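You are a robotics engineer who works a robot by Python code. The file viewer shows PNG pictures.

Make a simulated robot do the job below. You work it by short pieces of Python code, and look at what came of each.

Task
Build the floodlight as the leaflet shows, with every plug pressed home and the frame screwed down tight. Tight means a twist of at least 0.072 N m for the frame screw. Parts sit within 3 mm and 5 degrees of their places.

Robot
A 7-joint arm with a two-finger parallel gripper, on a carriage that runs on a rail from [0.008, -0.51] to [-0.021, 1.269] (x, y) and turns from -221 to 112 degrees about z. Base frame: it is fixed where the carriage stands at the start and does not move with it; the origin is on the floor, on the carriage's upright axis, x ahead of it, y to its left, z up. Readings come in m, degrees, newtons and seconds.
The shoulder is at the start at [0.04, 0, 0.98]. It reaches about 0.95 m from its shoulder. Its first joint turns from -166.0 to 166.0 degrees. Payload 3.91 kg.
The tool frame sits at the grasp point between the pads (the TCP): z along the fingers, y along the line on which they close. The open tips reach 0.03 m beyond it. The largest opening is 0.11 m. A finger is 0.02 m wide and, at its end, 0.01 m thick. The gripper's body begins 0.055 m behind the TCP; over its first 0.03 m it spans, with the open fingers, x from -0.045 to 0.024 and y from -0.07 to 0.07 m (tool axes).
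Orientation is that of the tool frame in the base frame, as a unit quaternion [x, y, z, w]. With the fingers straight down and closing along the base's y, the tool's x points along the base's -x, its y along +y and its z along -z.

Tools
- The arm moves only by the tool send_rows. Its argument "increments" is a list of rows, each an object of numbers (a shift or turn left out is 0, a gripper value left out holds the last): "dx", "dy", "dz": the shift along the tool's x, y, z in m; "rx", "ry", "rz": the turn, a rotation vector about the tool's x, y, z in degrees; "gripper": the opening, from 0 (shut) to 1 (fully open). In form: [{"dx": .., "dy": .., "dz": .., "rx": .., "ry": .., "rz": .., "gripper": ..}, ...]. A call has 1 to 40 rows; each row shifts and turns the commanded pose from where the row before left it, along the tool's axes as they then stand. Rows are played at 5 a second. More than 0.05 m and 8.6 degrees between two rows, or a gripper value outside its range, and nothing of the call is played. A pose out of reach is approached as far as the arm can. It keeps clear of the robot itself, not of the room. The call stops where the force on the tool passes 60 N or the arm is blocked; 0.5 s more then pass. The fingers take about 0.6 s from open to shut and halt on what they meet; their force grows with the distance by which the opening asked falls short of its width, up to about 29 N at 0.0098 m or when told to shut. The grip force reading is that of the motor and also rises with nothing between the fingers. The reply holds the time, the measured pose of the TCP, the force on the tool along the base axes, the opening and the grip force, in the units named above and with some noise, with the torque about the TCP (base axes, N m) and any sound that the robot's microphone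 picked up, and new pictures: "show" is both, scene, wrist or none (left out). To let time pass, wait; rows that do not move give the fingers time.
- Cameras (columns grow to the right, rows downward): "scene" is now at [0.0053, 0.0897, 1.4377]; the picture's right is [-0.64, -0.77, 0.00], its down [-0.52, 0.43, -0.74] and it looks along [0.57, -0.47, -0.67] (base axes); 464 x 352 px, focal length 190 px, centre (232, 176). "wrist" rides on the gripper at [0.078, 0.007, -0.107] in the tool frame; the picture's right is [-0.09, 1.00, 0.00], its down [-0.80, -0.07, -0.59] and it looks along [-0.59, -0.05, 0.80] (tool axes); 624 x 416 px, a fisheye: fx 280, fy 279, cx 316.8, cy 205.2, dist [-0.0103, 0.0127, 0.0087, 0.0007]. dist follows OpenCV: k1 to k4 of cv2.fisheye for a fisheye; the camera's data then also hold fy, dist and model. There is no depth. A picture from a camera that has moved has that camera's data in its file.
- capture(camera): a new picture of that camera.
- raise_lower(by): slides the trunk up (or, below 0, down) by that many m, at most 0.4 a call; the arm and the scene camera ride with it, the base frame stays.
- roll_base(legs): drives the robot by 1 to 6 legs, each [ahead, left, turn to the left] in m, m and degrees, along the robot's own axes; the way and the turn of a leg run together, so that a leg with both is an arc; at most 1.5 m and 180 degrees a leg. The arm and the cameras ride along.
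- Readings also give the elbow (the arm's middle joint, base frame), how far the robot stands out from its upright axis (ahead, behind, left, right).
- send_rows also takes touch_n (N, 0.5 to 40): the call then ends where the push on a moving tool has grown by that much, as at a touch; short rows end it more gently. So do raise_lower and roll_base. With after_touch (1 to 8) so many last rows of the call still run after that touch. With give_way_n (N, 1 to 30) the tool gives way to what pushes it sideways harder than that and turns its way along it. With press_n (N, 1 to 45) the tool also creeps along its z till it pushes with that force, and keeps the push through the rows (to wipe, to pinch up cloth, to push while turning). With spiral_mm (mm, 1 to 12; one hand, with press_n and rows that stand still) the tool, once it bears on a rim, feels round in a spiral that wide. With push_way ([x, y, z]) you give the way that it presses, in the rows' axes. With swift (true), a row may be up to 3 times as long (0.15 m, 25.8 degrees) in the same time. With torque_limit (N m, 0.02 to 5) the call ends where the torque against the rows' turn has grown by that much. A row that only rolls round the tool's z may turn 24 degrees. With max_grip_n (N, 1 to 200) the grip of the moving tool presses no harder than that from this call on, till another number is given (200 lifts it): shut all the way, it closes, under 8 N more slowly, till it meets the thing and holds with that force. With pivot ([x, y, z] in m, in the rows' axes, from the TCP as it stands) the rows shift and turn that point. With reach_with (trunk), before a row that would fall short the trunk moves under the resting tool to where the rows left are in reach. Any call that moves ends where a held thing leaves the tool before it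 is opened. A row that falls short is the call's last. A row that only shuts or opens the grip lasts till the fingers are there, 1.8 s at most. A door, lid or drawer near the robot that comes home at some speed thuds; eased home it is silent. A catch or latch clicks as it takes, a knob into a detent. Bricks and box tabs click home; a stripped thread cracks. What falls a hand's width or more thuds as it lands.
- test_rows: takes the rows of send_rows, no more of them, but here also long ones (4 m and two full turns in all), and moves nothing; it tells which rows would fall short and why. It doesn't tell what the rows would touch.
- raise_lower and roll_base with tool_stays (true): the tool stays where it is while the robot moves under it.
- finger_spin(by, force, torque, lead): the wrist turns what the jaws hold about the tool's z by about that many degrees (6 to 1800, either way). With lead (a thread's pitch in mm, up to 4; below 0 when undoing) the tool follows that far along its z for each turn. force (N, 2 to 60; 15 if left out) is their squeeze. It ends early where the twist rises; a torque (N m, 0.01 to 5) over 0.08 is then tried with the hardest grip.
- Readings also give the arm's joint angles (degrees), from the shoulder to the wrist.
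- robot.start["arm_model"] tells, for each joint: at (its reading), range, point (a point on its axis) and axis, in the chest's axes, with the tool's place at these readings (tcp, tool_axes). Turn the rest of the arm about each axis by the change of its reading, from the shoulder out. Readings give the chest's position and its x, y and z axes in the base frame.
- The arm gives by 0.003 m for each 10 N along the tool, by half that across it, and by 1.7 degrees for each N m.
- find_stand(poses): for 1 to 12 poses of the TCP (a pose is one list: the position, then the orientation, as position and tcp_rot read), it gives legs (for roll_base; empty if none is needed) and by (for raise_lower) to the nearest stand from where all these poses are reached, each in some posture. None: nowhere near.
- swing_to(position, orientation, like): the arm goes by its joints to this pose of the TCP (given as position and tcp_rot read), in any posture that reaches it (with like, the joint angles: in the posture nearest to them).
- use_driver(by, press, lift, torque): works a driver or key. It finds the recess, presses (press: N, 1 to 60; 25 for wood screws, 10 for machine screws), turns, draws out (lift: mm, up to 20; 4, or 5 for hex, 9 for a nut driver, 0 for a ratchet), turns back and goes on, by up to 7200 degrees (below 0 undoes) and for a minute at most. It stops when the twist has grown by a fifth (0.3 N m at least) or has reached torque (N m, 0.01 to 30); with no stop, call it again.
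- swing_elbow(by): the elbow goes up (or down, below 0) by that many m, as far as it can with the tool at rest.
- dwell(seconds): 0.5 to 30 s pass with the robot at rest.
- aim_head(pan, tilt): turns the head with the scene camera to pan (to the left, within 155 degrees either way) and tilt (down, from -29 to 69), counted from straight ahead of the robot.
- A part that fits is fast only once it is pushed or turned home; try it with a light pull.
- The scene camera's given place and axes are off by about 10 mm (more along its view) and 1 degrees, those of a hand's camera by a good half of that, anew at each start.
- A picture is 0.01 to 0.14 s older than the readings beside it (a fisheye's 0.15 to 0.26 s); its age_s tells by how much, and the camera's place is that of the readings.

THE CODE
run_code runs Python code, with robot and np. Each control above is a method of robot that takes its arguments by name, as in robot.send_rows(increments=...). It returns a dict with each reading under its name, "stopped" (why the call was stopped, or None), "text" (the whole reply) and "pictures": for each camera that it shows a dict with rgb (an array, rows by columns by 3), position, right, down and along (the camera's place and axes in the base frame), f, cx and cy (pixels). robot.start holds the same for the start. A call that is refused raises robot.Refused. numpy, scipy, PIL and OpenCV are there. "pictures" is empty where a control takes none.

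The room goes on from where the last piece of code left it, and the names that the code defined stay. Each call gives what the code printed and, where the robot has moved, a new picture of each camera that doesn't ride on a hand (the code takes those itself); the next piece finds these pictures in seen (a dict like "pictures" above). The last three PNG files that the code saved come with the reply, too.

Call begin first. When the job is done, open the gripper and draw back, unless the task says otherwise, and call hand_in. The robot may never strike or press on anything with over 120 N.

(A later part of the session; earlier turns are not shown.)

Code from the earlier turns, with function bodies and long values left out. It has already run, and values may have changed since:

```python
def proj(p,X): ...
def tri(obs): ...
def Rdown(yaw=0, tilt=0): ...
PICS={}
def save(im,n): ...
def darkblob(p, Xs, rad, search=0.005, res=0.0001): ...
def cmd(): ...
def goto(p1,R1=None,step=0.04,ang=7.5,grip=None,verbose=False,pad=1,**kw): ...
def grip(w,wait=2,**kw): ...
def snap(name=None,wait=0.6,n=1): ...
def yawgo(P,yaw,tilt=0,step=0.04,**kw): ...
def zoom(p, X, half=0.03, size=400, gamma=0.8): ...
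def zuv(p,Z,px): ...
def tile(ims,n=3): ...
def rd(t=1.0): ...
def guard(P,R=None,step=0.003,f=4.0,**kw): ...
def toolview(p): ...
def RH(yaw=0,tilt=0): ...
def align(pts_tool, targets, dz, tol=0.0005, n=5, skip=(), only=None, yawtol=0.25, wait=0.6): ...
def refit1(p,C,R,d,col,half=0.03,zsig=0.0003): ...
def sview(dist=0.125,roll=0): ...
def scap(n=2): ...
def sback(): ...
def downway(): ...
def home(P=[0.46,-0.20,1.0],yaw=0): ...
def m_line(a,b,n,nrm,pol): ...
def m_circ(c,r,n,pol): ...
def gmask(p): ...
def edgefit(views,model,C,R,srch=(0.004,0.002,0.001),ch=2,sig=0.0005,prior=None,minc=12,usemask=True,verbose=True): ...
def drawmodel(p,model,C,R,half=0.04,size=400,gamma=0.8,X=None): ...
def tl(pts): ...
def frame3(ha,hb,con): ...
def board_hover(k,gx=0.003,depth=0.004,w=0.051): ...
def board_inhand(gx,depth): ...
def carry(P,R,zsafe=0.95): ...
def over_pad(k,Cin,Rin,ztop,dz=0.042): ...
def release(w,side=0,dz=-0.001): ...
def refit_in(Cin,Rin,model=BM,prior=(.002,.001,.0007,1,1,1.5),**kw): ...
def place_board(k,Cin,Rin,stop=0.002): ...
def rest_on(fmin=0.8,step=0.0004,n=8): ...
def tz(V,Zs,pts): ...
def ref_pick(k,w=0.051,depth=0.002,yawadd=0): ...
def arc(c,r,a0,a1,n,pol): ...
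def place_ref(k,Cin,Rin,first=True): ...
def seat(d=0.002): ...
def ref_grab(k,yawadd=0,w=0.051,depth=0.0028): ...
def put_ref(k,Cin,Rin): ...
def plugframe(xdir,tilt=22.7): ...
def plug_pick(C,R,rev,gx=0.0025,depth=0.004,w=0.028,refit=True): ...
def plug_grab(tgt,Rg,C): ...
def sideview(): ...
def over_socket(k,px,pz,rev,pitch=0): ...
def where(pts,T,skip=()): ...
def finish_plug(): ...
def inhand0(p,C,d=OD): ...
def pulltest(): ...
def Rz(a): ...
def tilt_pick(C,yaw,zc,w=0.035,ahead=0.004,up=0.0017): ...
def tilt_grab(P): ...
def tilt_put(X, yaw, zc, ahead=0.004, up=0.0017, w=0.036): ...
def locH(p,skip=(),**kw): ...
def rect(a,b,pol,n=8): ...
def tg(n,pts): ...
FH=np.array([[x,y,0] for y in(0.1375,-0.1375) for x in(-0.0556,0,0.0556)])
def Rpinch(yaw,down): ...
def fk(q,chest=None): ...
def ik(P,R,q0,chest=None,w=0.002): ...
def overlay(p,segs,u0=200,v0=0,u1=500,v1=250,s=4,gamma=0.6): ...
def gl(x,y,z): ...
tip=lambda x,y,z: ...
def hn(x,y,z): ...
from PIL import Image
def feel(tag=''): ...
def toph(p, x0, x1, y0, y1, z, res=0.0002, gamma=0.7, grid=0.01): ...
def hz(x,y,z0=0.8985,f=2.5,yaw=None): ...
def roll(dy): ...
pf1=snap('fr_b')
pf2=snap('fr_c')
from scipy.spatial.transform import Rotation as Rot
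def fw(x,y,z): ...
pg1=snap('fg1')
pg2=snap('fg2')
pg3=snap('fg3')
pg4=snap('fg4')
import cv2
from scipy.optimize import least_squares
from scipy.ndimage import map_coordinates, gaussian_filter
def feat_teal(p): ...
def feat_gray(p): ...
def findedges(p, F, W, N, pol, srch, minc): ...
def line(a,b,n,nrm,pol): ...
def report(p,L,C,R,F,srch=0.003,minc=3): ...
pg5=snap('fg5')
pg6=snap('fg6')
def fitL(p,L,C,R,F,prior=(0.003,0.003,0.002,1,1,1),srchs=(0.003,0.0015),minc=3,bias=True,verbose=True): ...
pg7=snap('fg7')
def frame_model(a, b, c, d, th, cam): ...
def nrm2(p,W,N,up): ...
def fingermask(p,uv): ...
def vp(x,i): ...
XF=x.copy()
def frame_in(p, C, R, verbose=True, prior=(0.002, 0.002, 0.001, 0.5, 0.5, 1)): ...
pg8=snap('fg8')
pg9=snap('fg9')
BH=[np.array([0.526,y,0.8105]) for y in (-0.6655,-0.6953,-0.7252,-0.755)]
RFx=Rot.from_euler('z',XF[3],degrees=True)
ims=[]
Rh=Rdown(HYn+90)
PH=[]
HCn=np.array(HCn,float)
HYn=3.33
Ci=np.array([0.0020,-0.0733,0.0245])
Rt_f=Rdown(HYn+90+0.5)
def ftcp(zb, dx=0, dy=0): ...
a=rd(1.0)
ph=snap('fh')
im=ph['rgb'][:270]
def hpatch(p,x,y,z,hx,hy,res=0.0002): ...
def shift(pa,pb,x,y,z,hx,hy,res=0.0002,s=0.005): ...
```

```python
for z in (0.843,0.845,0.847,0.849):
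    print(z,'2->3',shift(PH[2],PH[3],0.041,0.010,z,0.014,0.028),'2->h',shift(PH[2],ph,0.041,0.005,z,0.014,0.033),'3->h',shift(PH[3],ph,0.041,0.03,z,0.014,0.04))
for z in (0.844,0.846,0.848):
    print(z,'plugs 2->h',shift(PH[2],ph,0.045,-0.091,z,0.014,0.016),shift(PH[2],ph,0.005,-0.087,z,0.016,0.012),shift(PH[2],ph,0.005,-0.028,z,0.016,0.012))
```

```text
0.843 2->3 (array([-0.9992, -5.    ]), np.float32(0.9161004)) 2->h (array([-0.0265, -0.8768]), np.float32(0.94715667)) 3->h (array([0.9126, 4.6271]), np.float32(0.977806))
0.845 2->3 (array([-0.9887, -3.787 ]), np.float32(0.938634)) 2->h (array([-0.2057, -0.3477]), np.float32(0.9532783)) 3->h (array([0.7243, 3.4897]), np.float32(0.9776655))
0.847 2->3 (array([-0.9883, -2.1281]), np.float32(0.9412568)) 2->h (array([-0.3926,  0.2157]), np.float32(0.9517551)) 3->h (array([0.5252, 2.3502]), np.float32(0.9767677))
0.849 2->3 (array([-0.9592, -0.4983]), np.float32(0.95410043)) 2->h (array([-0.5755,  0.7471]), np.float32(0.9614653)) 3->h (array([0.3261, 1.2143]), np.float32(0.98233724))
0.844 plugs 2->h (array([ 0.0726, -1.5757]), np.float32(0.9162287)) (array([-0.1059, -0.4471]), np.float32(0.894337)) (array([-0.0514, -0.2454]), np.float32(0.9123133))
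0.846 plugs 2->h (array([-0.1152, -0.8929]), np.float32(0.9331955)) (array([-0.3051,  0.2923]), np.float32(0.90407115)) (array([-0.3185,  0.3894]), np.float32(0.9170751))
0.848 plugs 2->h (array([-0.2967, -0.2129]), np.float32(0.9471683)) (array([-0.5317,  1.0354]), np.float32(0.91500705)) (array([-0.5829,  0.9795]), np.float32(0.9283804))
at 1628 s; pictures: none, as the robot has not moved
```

```python
P,R=cmd(); print(P)
goto(P+np.array([-0.0013,0.0001,-0.002]),R,step=0.002)
F0=np.array([0.0,0.1,-2.55]); M0=np.array([-0.01,0.175,0.02])
feel()
for i in range(12):
    P,R=cmd()
    r=goto(P+np.array([0,0,-0.001]),R,step=0.001)
    a,dF,dM=feel(i)
    if dF[2]>1.0 or np.hypot(*dF[:2])>1.5 or a[2]<0.8935: break
ph2=snap('fh2'); print(ph2['tool'][0], (ph2['tool'][1]*Rt_f.inv()).as_rotvec(degrees=True).round(2))
print('2->h',shift(PH[2],ph2,0.041,0.005,0.85,0.014,0.033),'3->h',shift(PH[3],ph2,0.041,0.03,0.85,0.014,0.04))
im=ph2['rgb'][:270]; Image.fromarray((255*(im/255.)**0.7).astype(np.uint8)).resize((1872,810),Image.LANCZOS).save('g_b.png')
```

```text
[ 0.3516 -0.4289  0.9049]
 [ 0.3512 -0.4279  0.9031] dF [ 0.04 -0.17  0.25] dM [0.02 0.04 0.01]  cmd [ 0.3503 -0.4288  0.9029]
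0 [ 0.3499 -0.4269  0.9025] dF [ 0.34 -0.22  0.31] dM [-0.02  0.01  0.01]  cmd [ 0.3503 -0.4288  0.9019]
1 [ 0.3509 -0.4268  0.9023] dF [ 0.15 -0.06  0.14] dM [-0.02  0.01 -0.02]  cmd [ 0.3504 -0.4285  0.901 ]
2 [ 0.3506 -0.4277  0.9012] dF [-0.44 -0.34 -0.02] dM [ 0.02  0.02 -0.01]  cmd [ 0.3504 -0.4284  0.9002]
3 [ 0.352  -0.4279  0.8999] dF [ 0.26  0.06 -0.29] dM [-0.03  0.02 -0.06]  cmd [ 0.3506 -0.4284  0.8993]
4 [ 0.35   -0.4272  0.8984] dF [ 1.15 -0.27  0.5 ] dM [ 0.   -0.09  0.05]  cmd [ 0.3505 -0.4282  0.8983]
5 [ 0.3518 -0.427   0.8979] dF [ 3.08 -0.89  1.29] dM [-0.08 -0.18  0.03]  contact at x 136 y -62 mm cmd [ 0.3505 -0.4282  0.8973]
[ 0.3512 -0.4278  0.8972] [-0.21 -0.21 -0.25]
2->h (array([-0.7191,  0.7901]), np.float32(0.96412027)) 3->h (array([0.2434, 0.4589]), np.float32(0.9864007))
at 1638 s; pictures: scene, g_b.png
```

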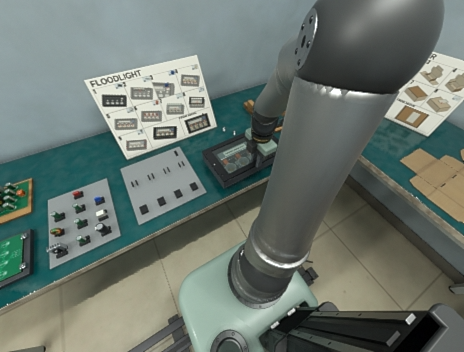

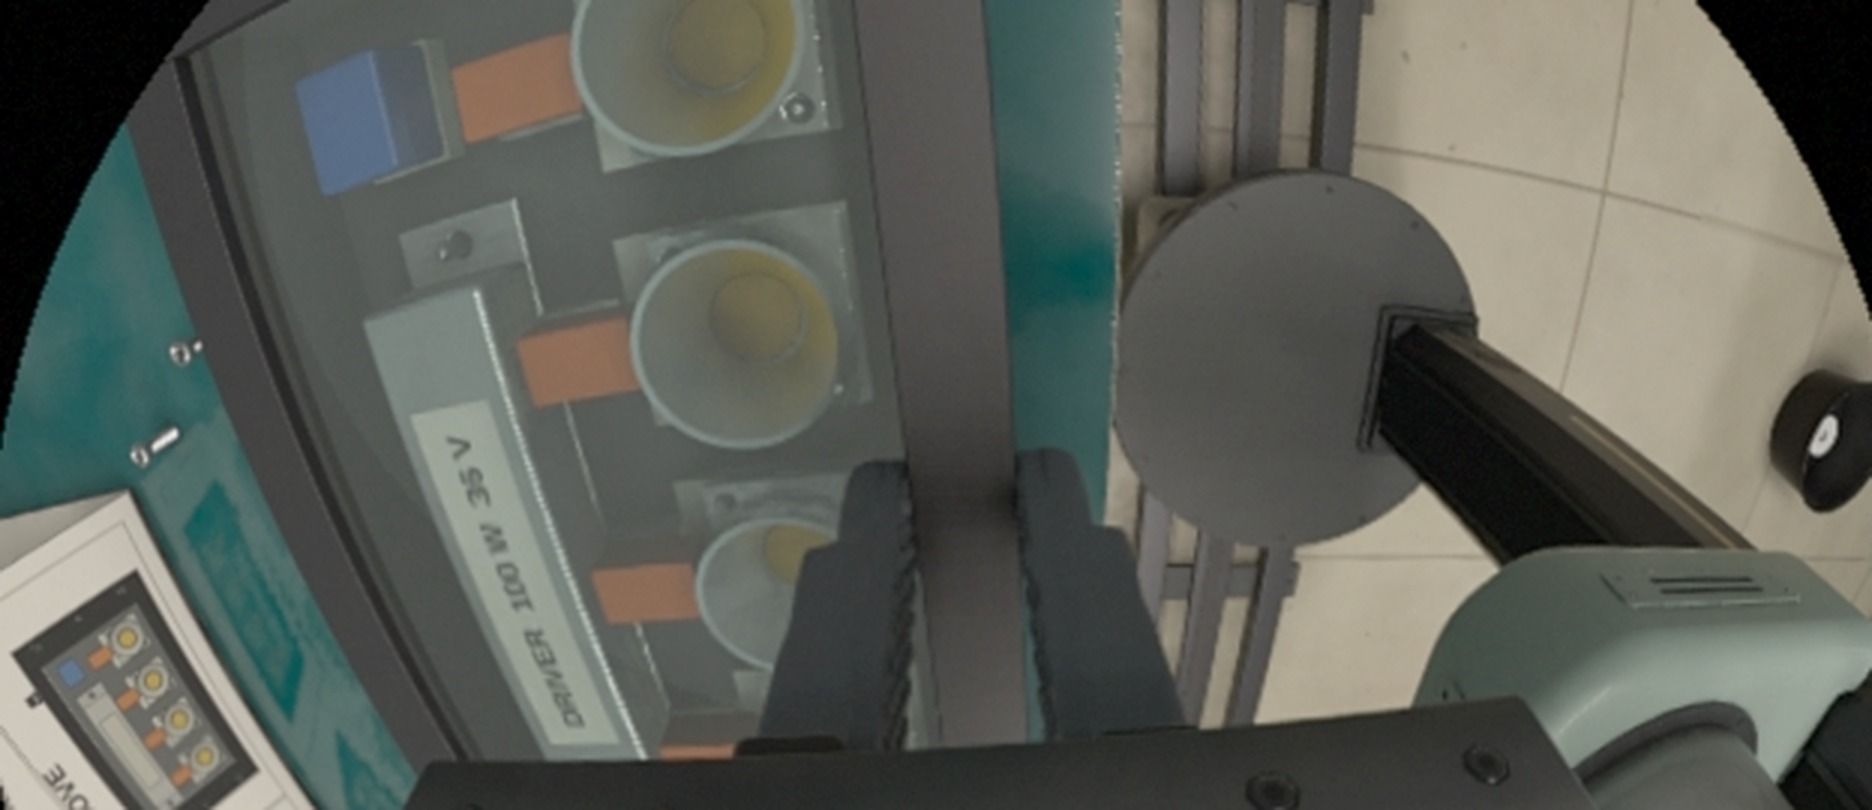

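```python
P,R=cmd()
goto(P+np.array([0.0009,-0.0004,0]),R,step=0.002)
a,dF,dM=feel()
for i in range(8):
    P,R=cmd()
    lat=np.clip(np.r_[dF[:2],0]*0.0002,-0.0006,0.0006)*(np.hypot(*dF[:2])>1.0)
    r=goto(P+lat+np.array([0,0,-0.001]),R,step=0.002)
    a,dF,dM=feel(i)
    if dF[2]>2.0 or np.hypot(*dF[:2])>5 or a[2]<0.8915: break
ph2=snap('fh2'); print(ph2['tool'][0], (ph2['tool'][1]*Rt_f.inv()).as_rotvec(degrees=True).round(2))
print('2->h',shift(PH[2],ph2,0.041,0.005,0.85,0.014,0.033),'3->h',shift(PH[3],ph2,0.041,0.03,0.85,0.014,0.04))
im=ph2['rgb'][:270]; Image.fromarray((255*(im/255.)**0.7).astype(np.uint8)).resize((1872,810),Image.LANCZOS).save('g_b.png')
```

```text
[ 0.3518 -0.427   0.8979] dF [ 2.99 -0.29  1.38] dM [-0.1  -0.22  0.04]  contact at x 156 y -72 mm cmd [ 0.3514 -0.4286  0.8973]
0 [ 0.353  -0.4278  0.895 ] dF [ 3.46 -0.99  0.19] dM [ 0.   -0.12 -0.05]  cmd [ 0.352  -0.4287  0.8963]
1 [ 0.352  -0.4286  0.8941] dF [ 1.28 -0.17 -0.08] dM [-0.02 -0.01 -0.03]  cmd [ 0.3525 -0.4288  0.8951]
2 [ 0.3521 -0.4283  0.8945] dF [-0.21 -0.04  0.02] dM [ 0.    0.03 -0.01]  cmd [ 0.3528 -0.4289  0.8941]
3 [ 0.3522 -0.4278  0.8938] dF [-0.11 -0.17 -0.07] dM [ 0.03  0.03 -0.05]  cmd [ 0.3527 -0.4287  0.8932]
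4 [ 0.3524 -0.4268  0.8928] dF [-0.03 -0.58  0.31] dM [-0.07 -0.03 -0.1 ]  cmd [ 0.3527 -0.4285  0.8923]
5 [ 0.3522 -0.4269  0.8928] dF [ 0.02 -0.54  2.42] dM [0.03 0.02 0.01]  contact at x -6 y 12 mm cmd [ 0.3526 -0.4283  0.8915]
[ 0.3524 -0.4273  0.8922] [-0.13 -0.03 -0.28]
2->h (array([0.0253, 0.8987]), np.float32(0.96233785)) 3->h (array([0.9673, 0.6236]), np.float32(0.9861639))
at 1648 s; pictures: scene, g_b.png
```

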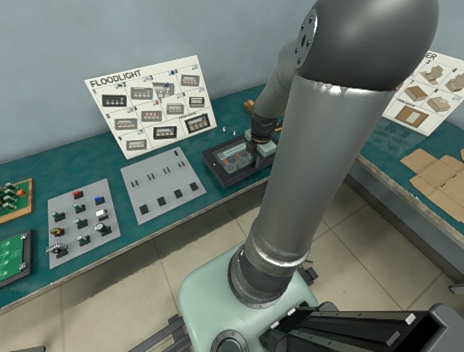

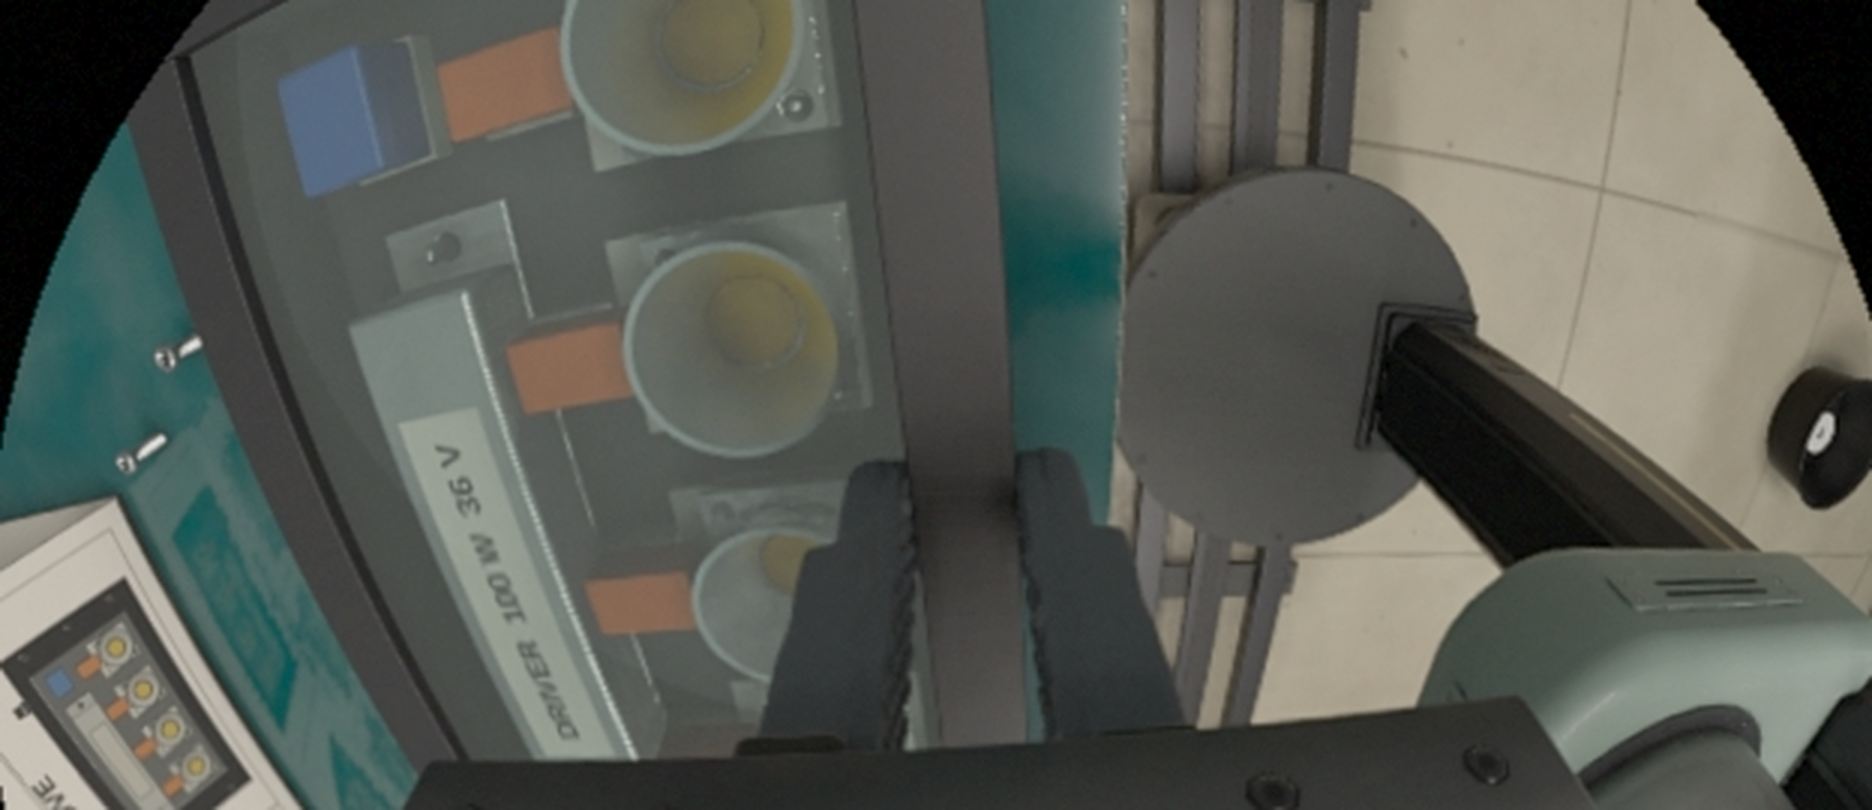

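```python
P,R=cmd()
goto(P+np.array([0,0,0.0012]),R,step=0.002); feel()
r=grip(0.028); print(r['text'][-300:])
print(rd(0.5))
P,R=cmd(); guard(P+np.array([0,0,0.015]),R,step=0.003,f=3.0)
P,R=cmd(); goto(P+np.array([0,0,0.045]),R,step=0.02)
yawgo(hn(0.03,-0.130,0.945),HYn,grip=0.08/0.11); pb=snap('fr_R')
yawgo(hn(0.03,0.130,0.945),HYn); pa=snap('fr_L')
A=toph(pa,-0.09,0.09,0.10,0.16,0.8665); B=toph(pb,-0.09,0.09,-0.16,-0.10,0.8665)
Image.fromarray(np.hstack([np.array(A),np.array(B)])).save('g_a.png')
im=np.hstack([pa['rgb'],pb['rgb']]); Image.fromarray((255*(im/255.)**0.7).astype(np.uint8)).resize((1872,624),Image.LANCZOS).save('g_b.png')
```

```text
[ 0.3522 -0.4269  0.8928] dF [-0.13 -0.08  2.69] dM [ 0.21 -0.19 -0.06]  contact at x 72 y 78 mm cmd [ 0.3525 -0.428   0.8928]
110.0]
trunk travel left (down, up): [-0.425, 0.165]
robot x, y, heading: [0.0044, -0.2382, 0.8]
stands out: [0.404, 0.209, 1.716, 0.484]
chest position: [0.0043, -0.2357, 0.9801]
chest axes: [[0.9998, 0.0177, 0.0001], [-0.0177, 0.9998, -0.0001], [-0.0001, 0.0001, 1.0]]
head pan, tilt: [-30.1, 54.9]
(array([ 0.3522, -0.4268,  0.8927]), array([-0.09,  1.08,  3.07]), array([ 0.02, -0.06,  0.  ]))
at 1659 s; pictures: scene, g_a.png, g_b.png
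```

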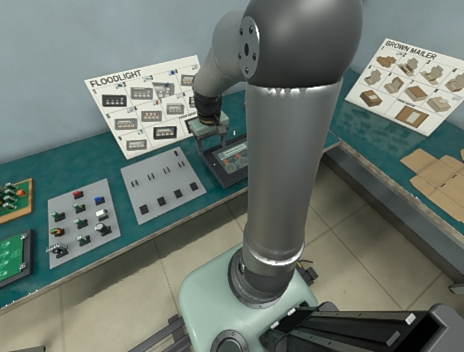

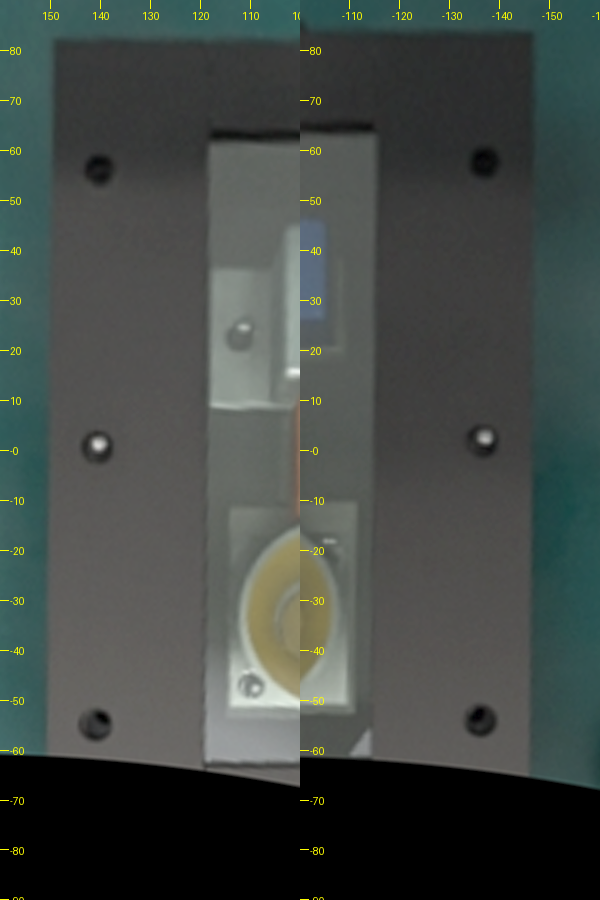

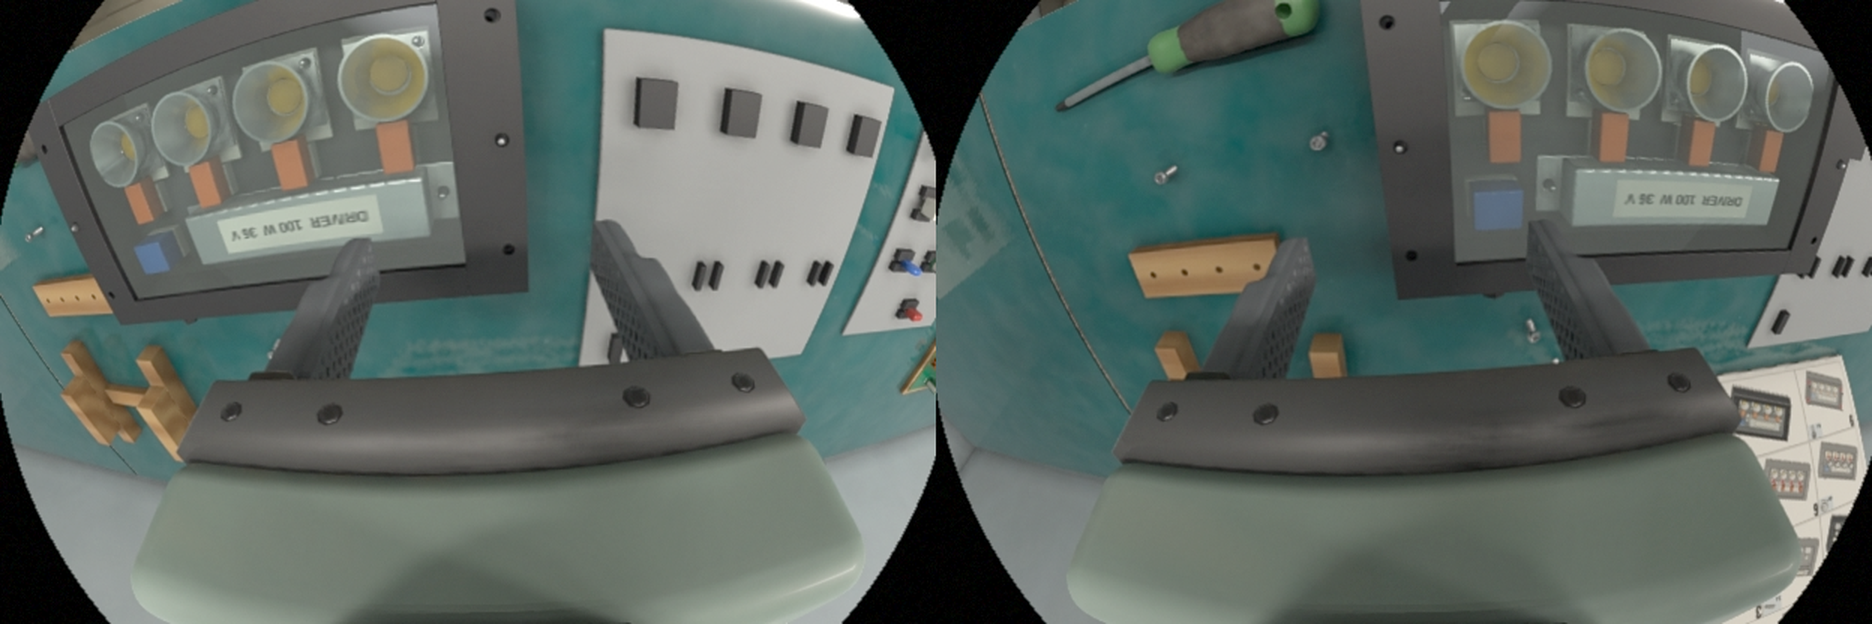

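```python
print([k for k in PICS.keys()][:60])
yawgo([0.50,-0.25,1.03],0,grip=1.0)
r=yawgo([0.58,-0.30,0.98],0,tilt=35,verbose=True)
pl=snap('leaf9')
Image.fromarray(pl['rgb']).resize((1872,1248),Image.LANCZOS).save('g_b.png')
```

```text
['l0', 'l1', 'l2', 'lc0', 'lc1', 'lc2', 'lc3', 'lc4', 'lc5', 't0', 't1', 't2', 't3', 't4', 't5', 'c0', 'c1', 'c2', 'c3', 'c4', 'c5', 'c6', 'c7', 'c8', 'c9', 'c10', 'c11', 'c12', 'c13', 'c14', 'c15', 'g110', 'g50', 'g20', 'g0', 'b0', 'b1', 'b2', 'b3', 'b4', 'b5', 'd0', 'd1', 'o1_0', 'o1_1', 'o1_2', 'o1_3', 'd2', 'o2_0', 'o2_1', 'o2_2', 'o2_3', 'o3_0', 'o3_1', 'o3_2', 'o3_3', 'o4_0', 'o4_1', 'o4_2', 'o4_3']
t 1662.1 pos [0.581, -0.2992, 0.9784] q [-0.002, 0.954, 0.001, 0.301] F [0.6, 0.0, 0.8] M [0.01, 0.0, 0.01] w 0.11 gf 0.0 stop: None
  >> joints allow a turn about the tool's z of: [240.0, -220.0]
at 1663 s; pictures: scene, g_b.png
```

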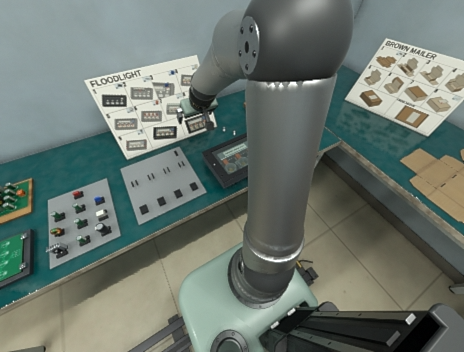

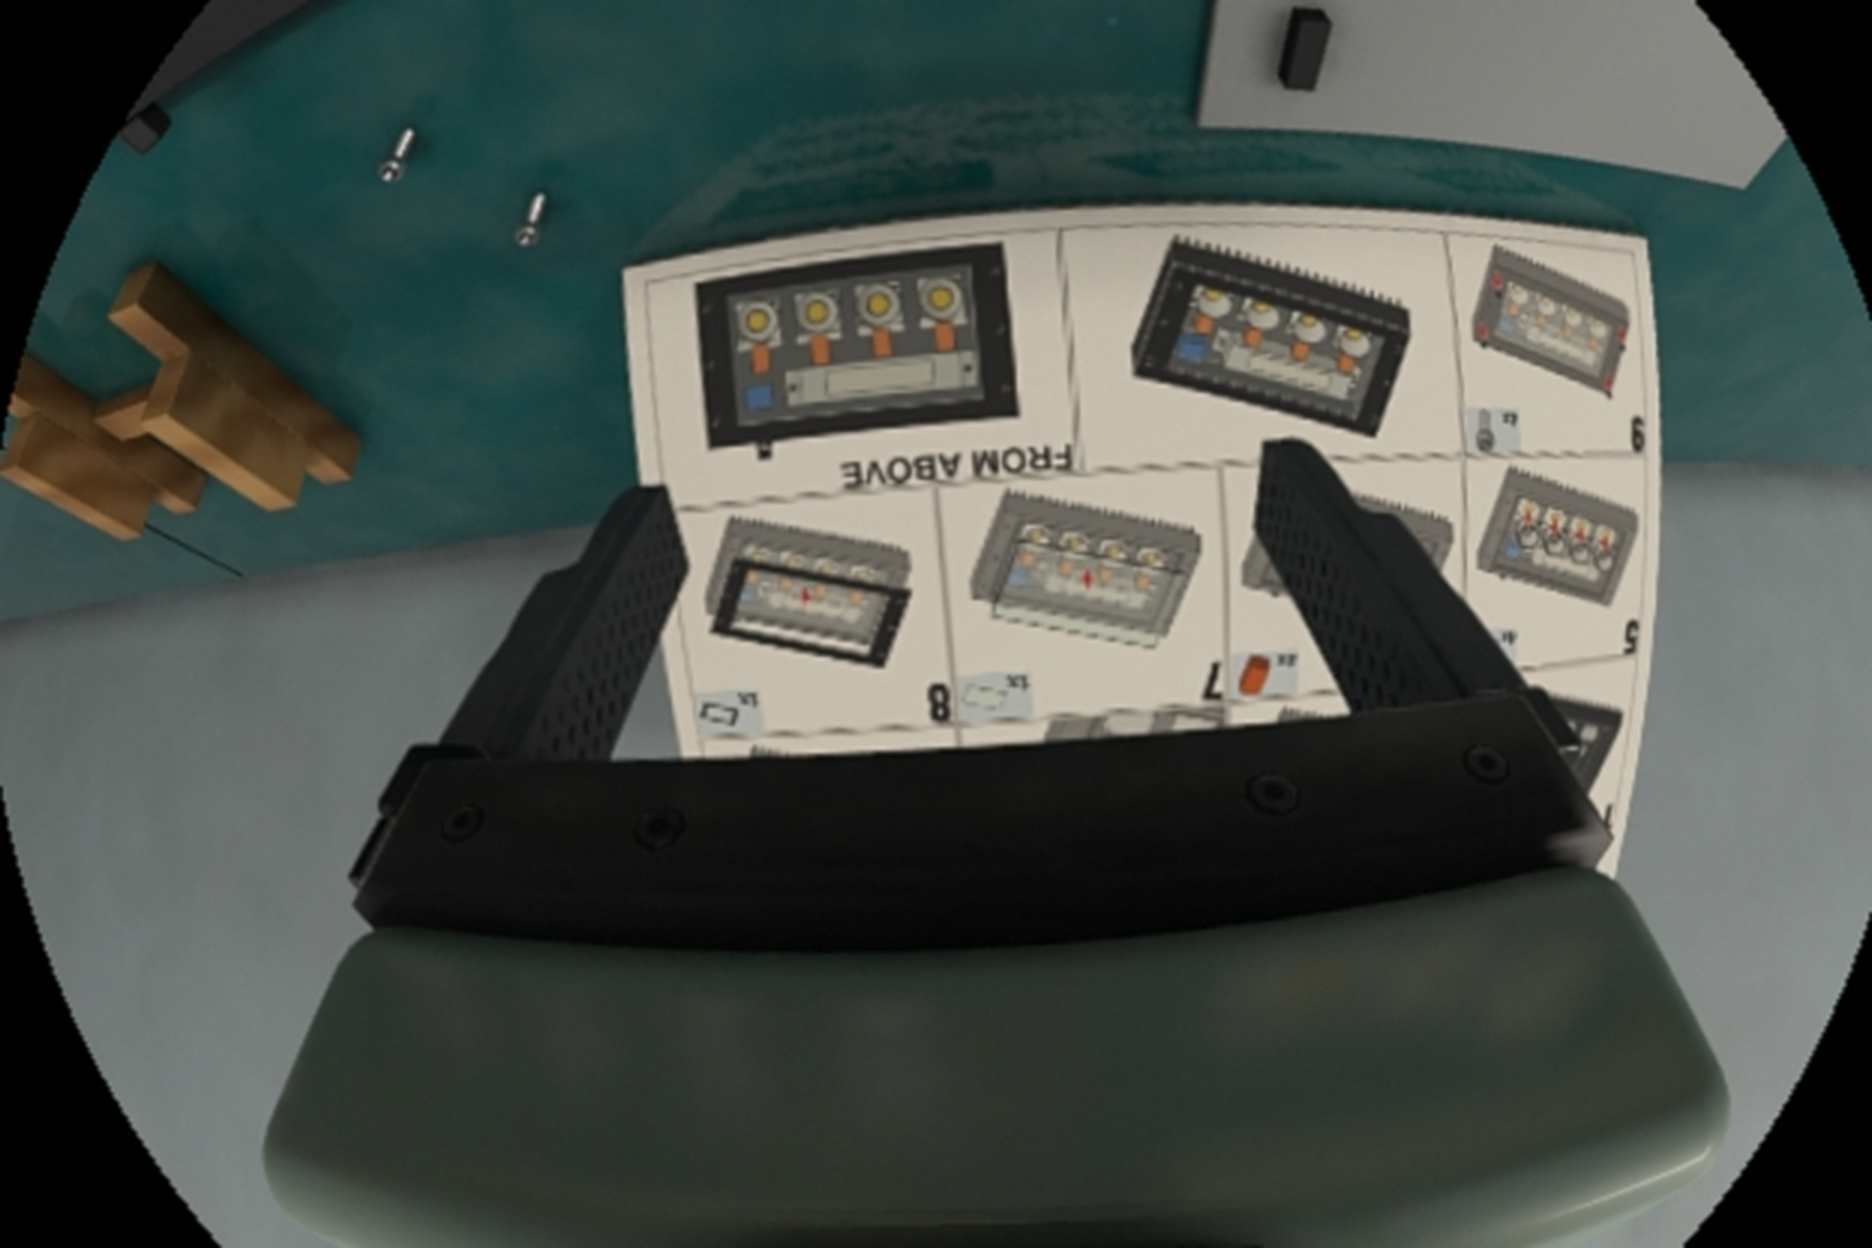

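```python
yawgo([0.52,-0.40,0.99],0,grip=0.06/0.11)
SV=[]
for P,yaw in (([0.62,-0.45,0.905],0),([0.60,-0.52,0.905],0),([0.595,-0.46,0.905],60),([0.60,-0.45,0.905],-60)):
    yawgo(P,yaw); SV.append(snap())
S=[np.array([0.635,-0.437,0.81]),np.array([0.587,-0.468,0.81])]
ims=[];ZZ=[]
for X in S:
    for p in SV:
        im,Z=zoom(p,X,0.016,420); ims.append(im); ZZ.append(Z)
save(tile(ims,4),'g_a')
im=np.vstack([np.hstack([SV[0]['rgb'][:270],SV[1]['rgb'][:270]]),np.hstack([SV[2]['rgb'][:270],SV[3]['rgb'][:270]])]); Image.fromarray((255*(im/255.)**0.7).astype(np.uint8)).resize((1872,810),Image.LANCZOS).save('g_b.png')
```

```text
at 1676 s; pictures: scene, g_a.png, g_b.png
```

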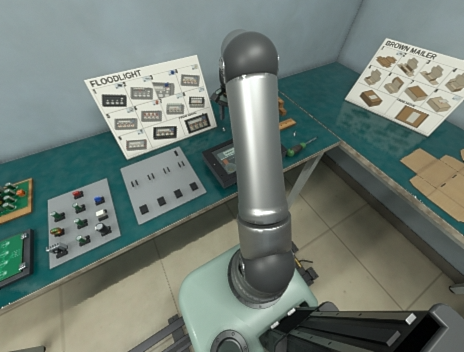

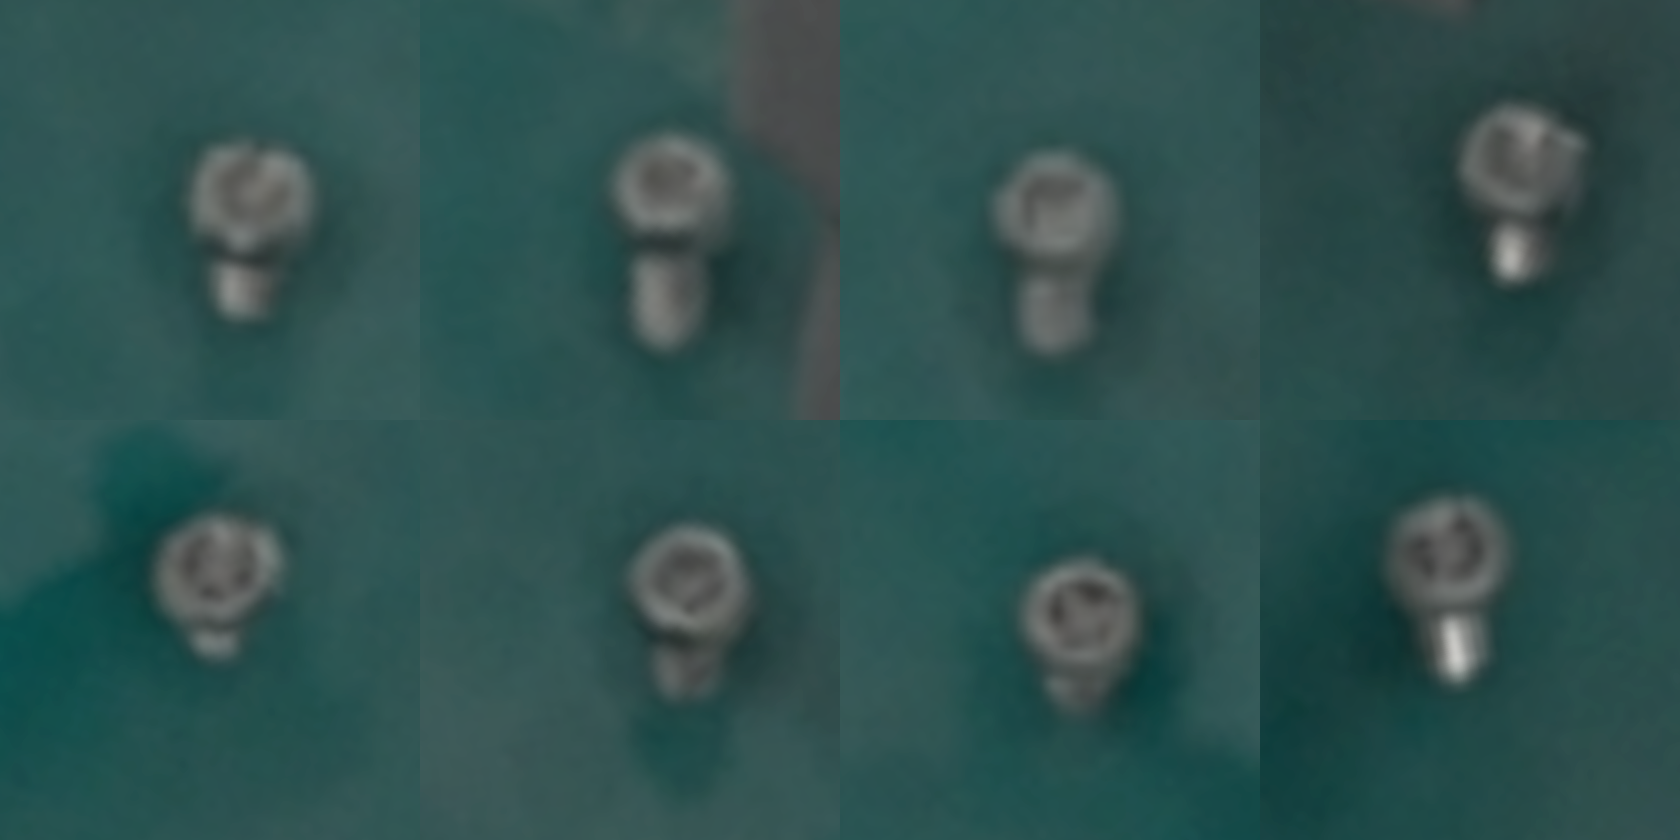

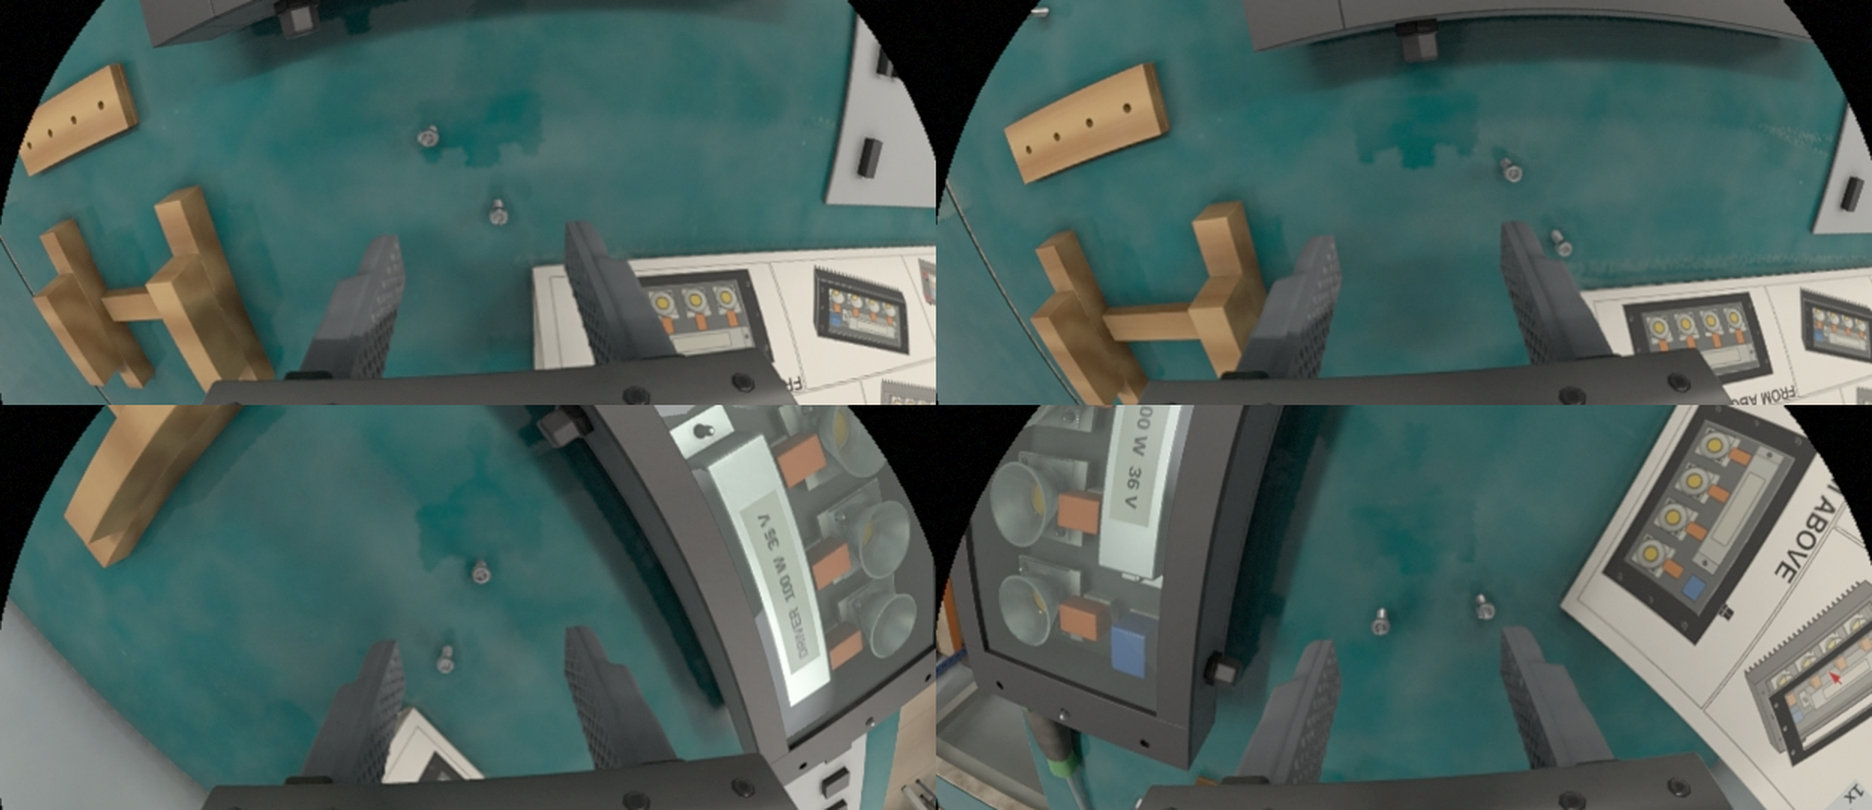

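```python
picks=[[(251,193),(250,181),(216,203),(260,158)],[(218,148),(268,157),(241,191),(187,128)]]
for k in range(2):
    obs=[(SV[i],zuv(SV[i],ZZ[4*k+i],picks[k][i])) for i in range(4)]
    print(tri(obs))
def chroma(p):
    a=p['rgb'].astype(float); return (a[...,1]+a[...,2])/2-a[...,0]
def smask(p,T,ax,rh,hh,rs,L,box,ss=6):
    # T: head top centre, ax: unit vector from head to tip
    u0,v0,u1,v1=box; M=np.zeros(((v1-v0)*ss,(u1-u0)*ss),np.uint8)
    e1=np.cross(ax,[1,0.1,0]); e1/=np.linalg.norm(e1); e2=np.cross(ax,e1); th=np.linspace(0,2*np.pi,40,endpoint=False)
    c=np.outer(np.cos(th),e1)+np.outer(np.sin(th),e2)
    for r,a,b in ((rh,0.0005,hh),(rs,hh,L)):
        P=np.vstack([T+ax*a+r*c,T+ax*b+r*c]); uv=(np.asarray(proj(p,P))-[u0-0.5,v0-0.5])*ss-0.5
        cv2.fillConvexPoly(M,cv2.convexHull(np.round(uv*16).astype(np.int32)),255,cv2.LINE_AA,4)
    return gaussian_filter(cv2.resize(M,(u1-u0,v1-v0),interpolation=cv2.INTER_AREA)/255.,0.9)
def sdata(p,T,L=0.02,m=9):
    uv=np.asarray(proj(p,np.array([T,T-[0,0,L]]))); s=0.0048*280/np.linalg.norm(T-np.array(p['position']))+m*0.5
    box=(int(uv[:,0].min()-s),max(0,int(uv[:,1].min()-s)),int(uv[:,0].max()+s)+1,int(uv[:,1].max()+s)+1)
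    return box,chroma(p)[box[1]:box[3],box[0]:box[2]]
def sres(p,box,c,T,ax,dims):
    M=smask(p,T,ax,*dims,box); yy,xx=np.mgrid[:M.shape[0],:M.shape[1]]; xx=xx/M.shape[1]-.5; yy=yy/M.shape[0]-.5
    A=np.stack([(1-M),(1-M)*xx,(1-M)*yy,(1-M)*(xx**2+yy**2),M],-1).reshape(-1,5)
    co=np.linalg.lstsq(A,c.ravel(),rcond=None)[0]
    return (A@co-c.ravel())/3.0
def fitscrew(views,X,dims=(0.00475,0.0037,0.0025,0.0197),free=False,verbose=True):
    T0=np.array([X[0],X[1],0.800+dims[3]]); D=[sdata(p,T0) for p in views]; n=len(views); ax=np.array([0,0,-1.])
    def f(x):
        d=np.array(dims)+(x[2:6]*1e-3 if free else 0); o=[]
        for i,p in enumerate(views):
            off=x[6+3*i:9+3*i]*1e-3 if n>1 else 0
            o.append(sres(p,*D[i],np.array([X[0]+x[0]*1e-3,X[1]+x[1]*1e-3,0.800+d[3]])+off,ax,d))
        return np.r_[np.concatenate(o),x[2:6]*0.5,x[6:]/0.5*3]
    so=least_squares(f,np.zeros(6+3*n)+1e-3,diff_step=None,x_scale=1.0,jac=lambda x:np.stack([(f(x+0.08*e)-f(x-0.08*e))/0.16 for e in np.eye(len(x))],1),max_nfev=15)
    x=so.x; d=np.array(dims)+(x[2:6]*1e-3 if free else 0); T=np.array([X[0]+x[0]*1e-3,X[1]+x[1]*1e-3,0.8+d[3]])
    if verbose: print('screw',T.round(4),'dims',(d*1e3).round(2),'rms %.2f'%np.sqrt(np.mean(so.fun**2)),x[6:].reshape(-1,3).round(1).tolist() if n>1 else '')
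    return T,d
for k in range(2):
    obs=[(SV[i],zuv(SV[i],ZZ[4*k+i],picks[k][i])) for i in range(4)]
    t=tri(obs); t=t[0] if isinstance(t,tuple) else t
    S[k],d=fitscrew(SV,t,free=True)
```

```text
(array([ 0.6333, -0.4404,  0.818 ]), [array([-0.4,  0.3]), array([ 0.8, -1.2]), array([-1. ,  0.3]), array([-0.1,  0.1])])
(array([ 0.5892, -0.4704,  0.8187]), [array([-0.6,  0.4]), array([ 0.8, -1.3]), array([-1.1,  0.5]), array([-0.1, -0.1])])
screw [ 0.6329 -0.4409  0.8179] dims [ 4.41  1.85  2.82 17.88] rms 0.92 [[-0.2, 0.5, -0.0], [0.7, -0.8, 0.1], [-0.4, -0.1, -0.2], [-0.1, 0.5, -0.1]]
screw [ 0.589  -0.4708  0.8172] dims [ 4.62  1.1   2.77 17.19] rms 0.95 [[-0.2, 0.5, -0.1], [0.9, -0.9, 0.1], [-0.4, -0.0, -0.2], [-0.3, 0.4, -0.1]]
at 1676 s; pictures: none, as the robot has not moved
```

```python
SD=(0.0046,0.0028,0.0026,0.0182)
def sloc(X,wait=0.6):
    p=snap(None,wait); T,_=fitscrew([p],X,SD,verbose=False); Pt,Rt=p['tool']
    return p,T,Pt,Rt
def sgo(X,yaw,z,n=3,tol=0.0004):
    R=Rdown(yaw); tgt=np.array([X[0],X[1],z])-R.apply([0,0.0005,0])
    goto(tgt,R,step=0.01)
    for i in range(n):
        p,T,Pt,Rt=sloc(X); e=T-(Pt+Rt.apply([0,0.0005,0.027])); e[2]=0
        print('  z %.4f screw'%Pt[2],T.round(4),'err mm',(e[:2]*1e3).round(2))
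        if np.hypot(*e[:2])<tol or i==n-1: break
        P,_=cmd(); goto(P+e*0.9,R,step=0.003)
    return p,T,e
yawgo([S[1][0],S[1][1],0.90],0,grip=0.022/0.11)
p,T,e=sgo(S[1],0,0.858)
im,Z=zoom(p,T,0.025,600); save(im,'g_a')
```

```text
z 0.8560 screw [ 0.5887 -0.4706  0.8182] err mm [-1.01  0.92]
  z 0.8564 screw [ 0.5895 -0.4702  0.8182] err mm [-0.04  0.42]
  z 0.8569 screw [ 0.588  -0.4701  0.8182] err mm [-0.69 -0.48]
at 1683 s; pictures: scene, g_a.png
```

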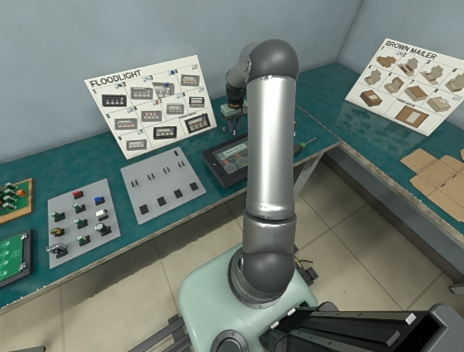

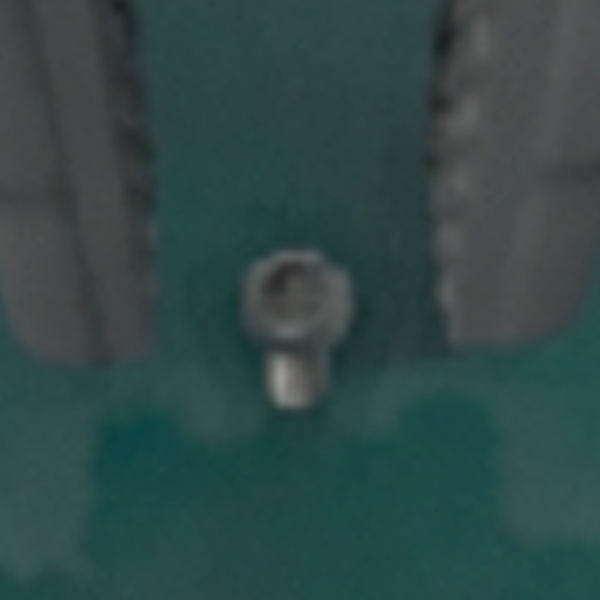

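```python
P,R=cmd()
guard(np.array([P[0]-0.0003,P[1]-0.0002,0.8442]),R,step=0.003,f=3.0)
for i in range(3):
    p,T,Pt,Rt=sloc(S[1]); e=T-(Pt+Rt.apply([0,0.0005,0.027])); print(Pt.round(4),T.round(4),(e*1e3).round(2))
    if np.hypot(*e[:2])<0.0006: break
    P,_=cmd(); goto(P+np.array([e[0],e[1],0])*0.8,R,step=0.003)
im0,Z=zoom(p,T,0.025,500)
grip(0.014)
r=grip(0.0,wait=4,max_grip_n=8); print(r['grip_width'],r['finger_force'],r['ft_force'])
r=grip(0.0,wait=3,max_grip_n=200); print(r['grip_width'],r['finger_force'],r['ft_force'])
p1=snap(); im1,Z=zoom(p1,T,0.025,500)
P,R=cmd(); goto(P+np.array([0,0,0.012]),R,step=0.002)
P,R=cmd(); r=goto(P+np.array([0,0,0.06]),R,step=0.02); print(r['grip_width'],r['finger_force'])
p2=snap('s_in1'); Pt,Rt=p2['tool']; im2,Z=zoom(p2,Pt+Rt.apply([0,0,0.032]),0.025,500)
save(tile([im0,im1,im2],3),'g_a')
```

```text
[ 0.5878 -0.4698  0.8455] [ 0.589  -0.4696  0.8182] [ 1.22 -0.34 -0.32]
[ 0.5884 -0.471   0.8457] [ 0.5887 -0.4704  0.8182] [ 0.42  0.09 -0.47]
0.0082 8.9 [0.2, 1.4, -0.3]
0.0082 9.2 [0.5, -1.0, 1.0]
0.0082 9.4
at 1693 s; pictures: scene, g_a.png
```

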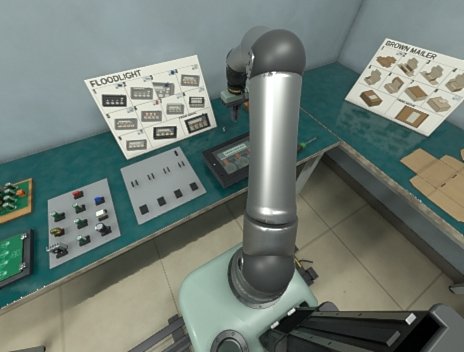

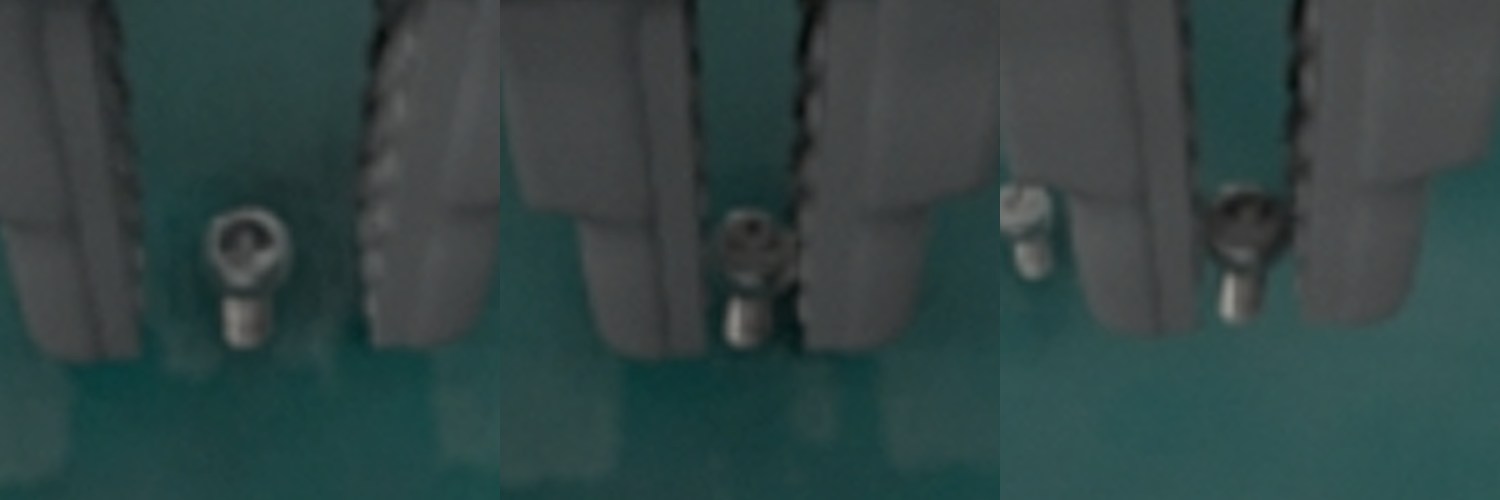

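```python
HOLES={'BR':(0.0555,-0.1374),'FR':(-0.0555,-0.1374),'FL':(-0.0555,0.1374),'BL':(0.0555,0.1374)}
ZF=0.8668
P,R=cmd(); goto([P[0],P[1],0.935],R,step=0.02)
HV={}; ims=[]
for k in ('BR','FR','FL','BL'):
    x,y=HOLES[k]; R=Rdown(HYn); X=hn(x,y,ZF)
    goto(X-R.apply([0.076,0.007,0])+np.array([0,0,0.060]),R,step=0.03)
    p=snap(); HV[k]=p
    b,sc=darkblob(p,X,0.0025,search=0.004); print(k,b.round(4),(b[0]-X).round(4),sc)
    im=toph(p,x-0.008,x+0.008,y-0.008,y+0.008,ZF,res=0.00004,gamma=0.55,grid=0.005); ims.append(im)
save(tile(ims,4),'g_a')
```

```text
BR [[ 0.4909 -0.5597  0.8668]] [0.003  0.0006 0.    ] 1.1171886
FR [[ 0.3797 -0.5662  0.8668]] [0.0026 0.0005 0.    ] 1.1425467
FL [[ 0.3614 -0.2906  0.8668]] [0.0003 0.0017 0.    ] 0.9896141
BL [[ 0.4736 -0.2844  0.8668]] [0.0016 0.0015 0.    ] 0.9881494
at 1703 s; pictures: scene, g_a.png
```

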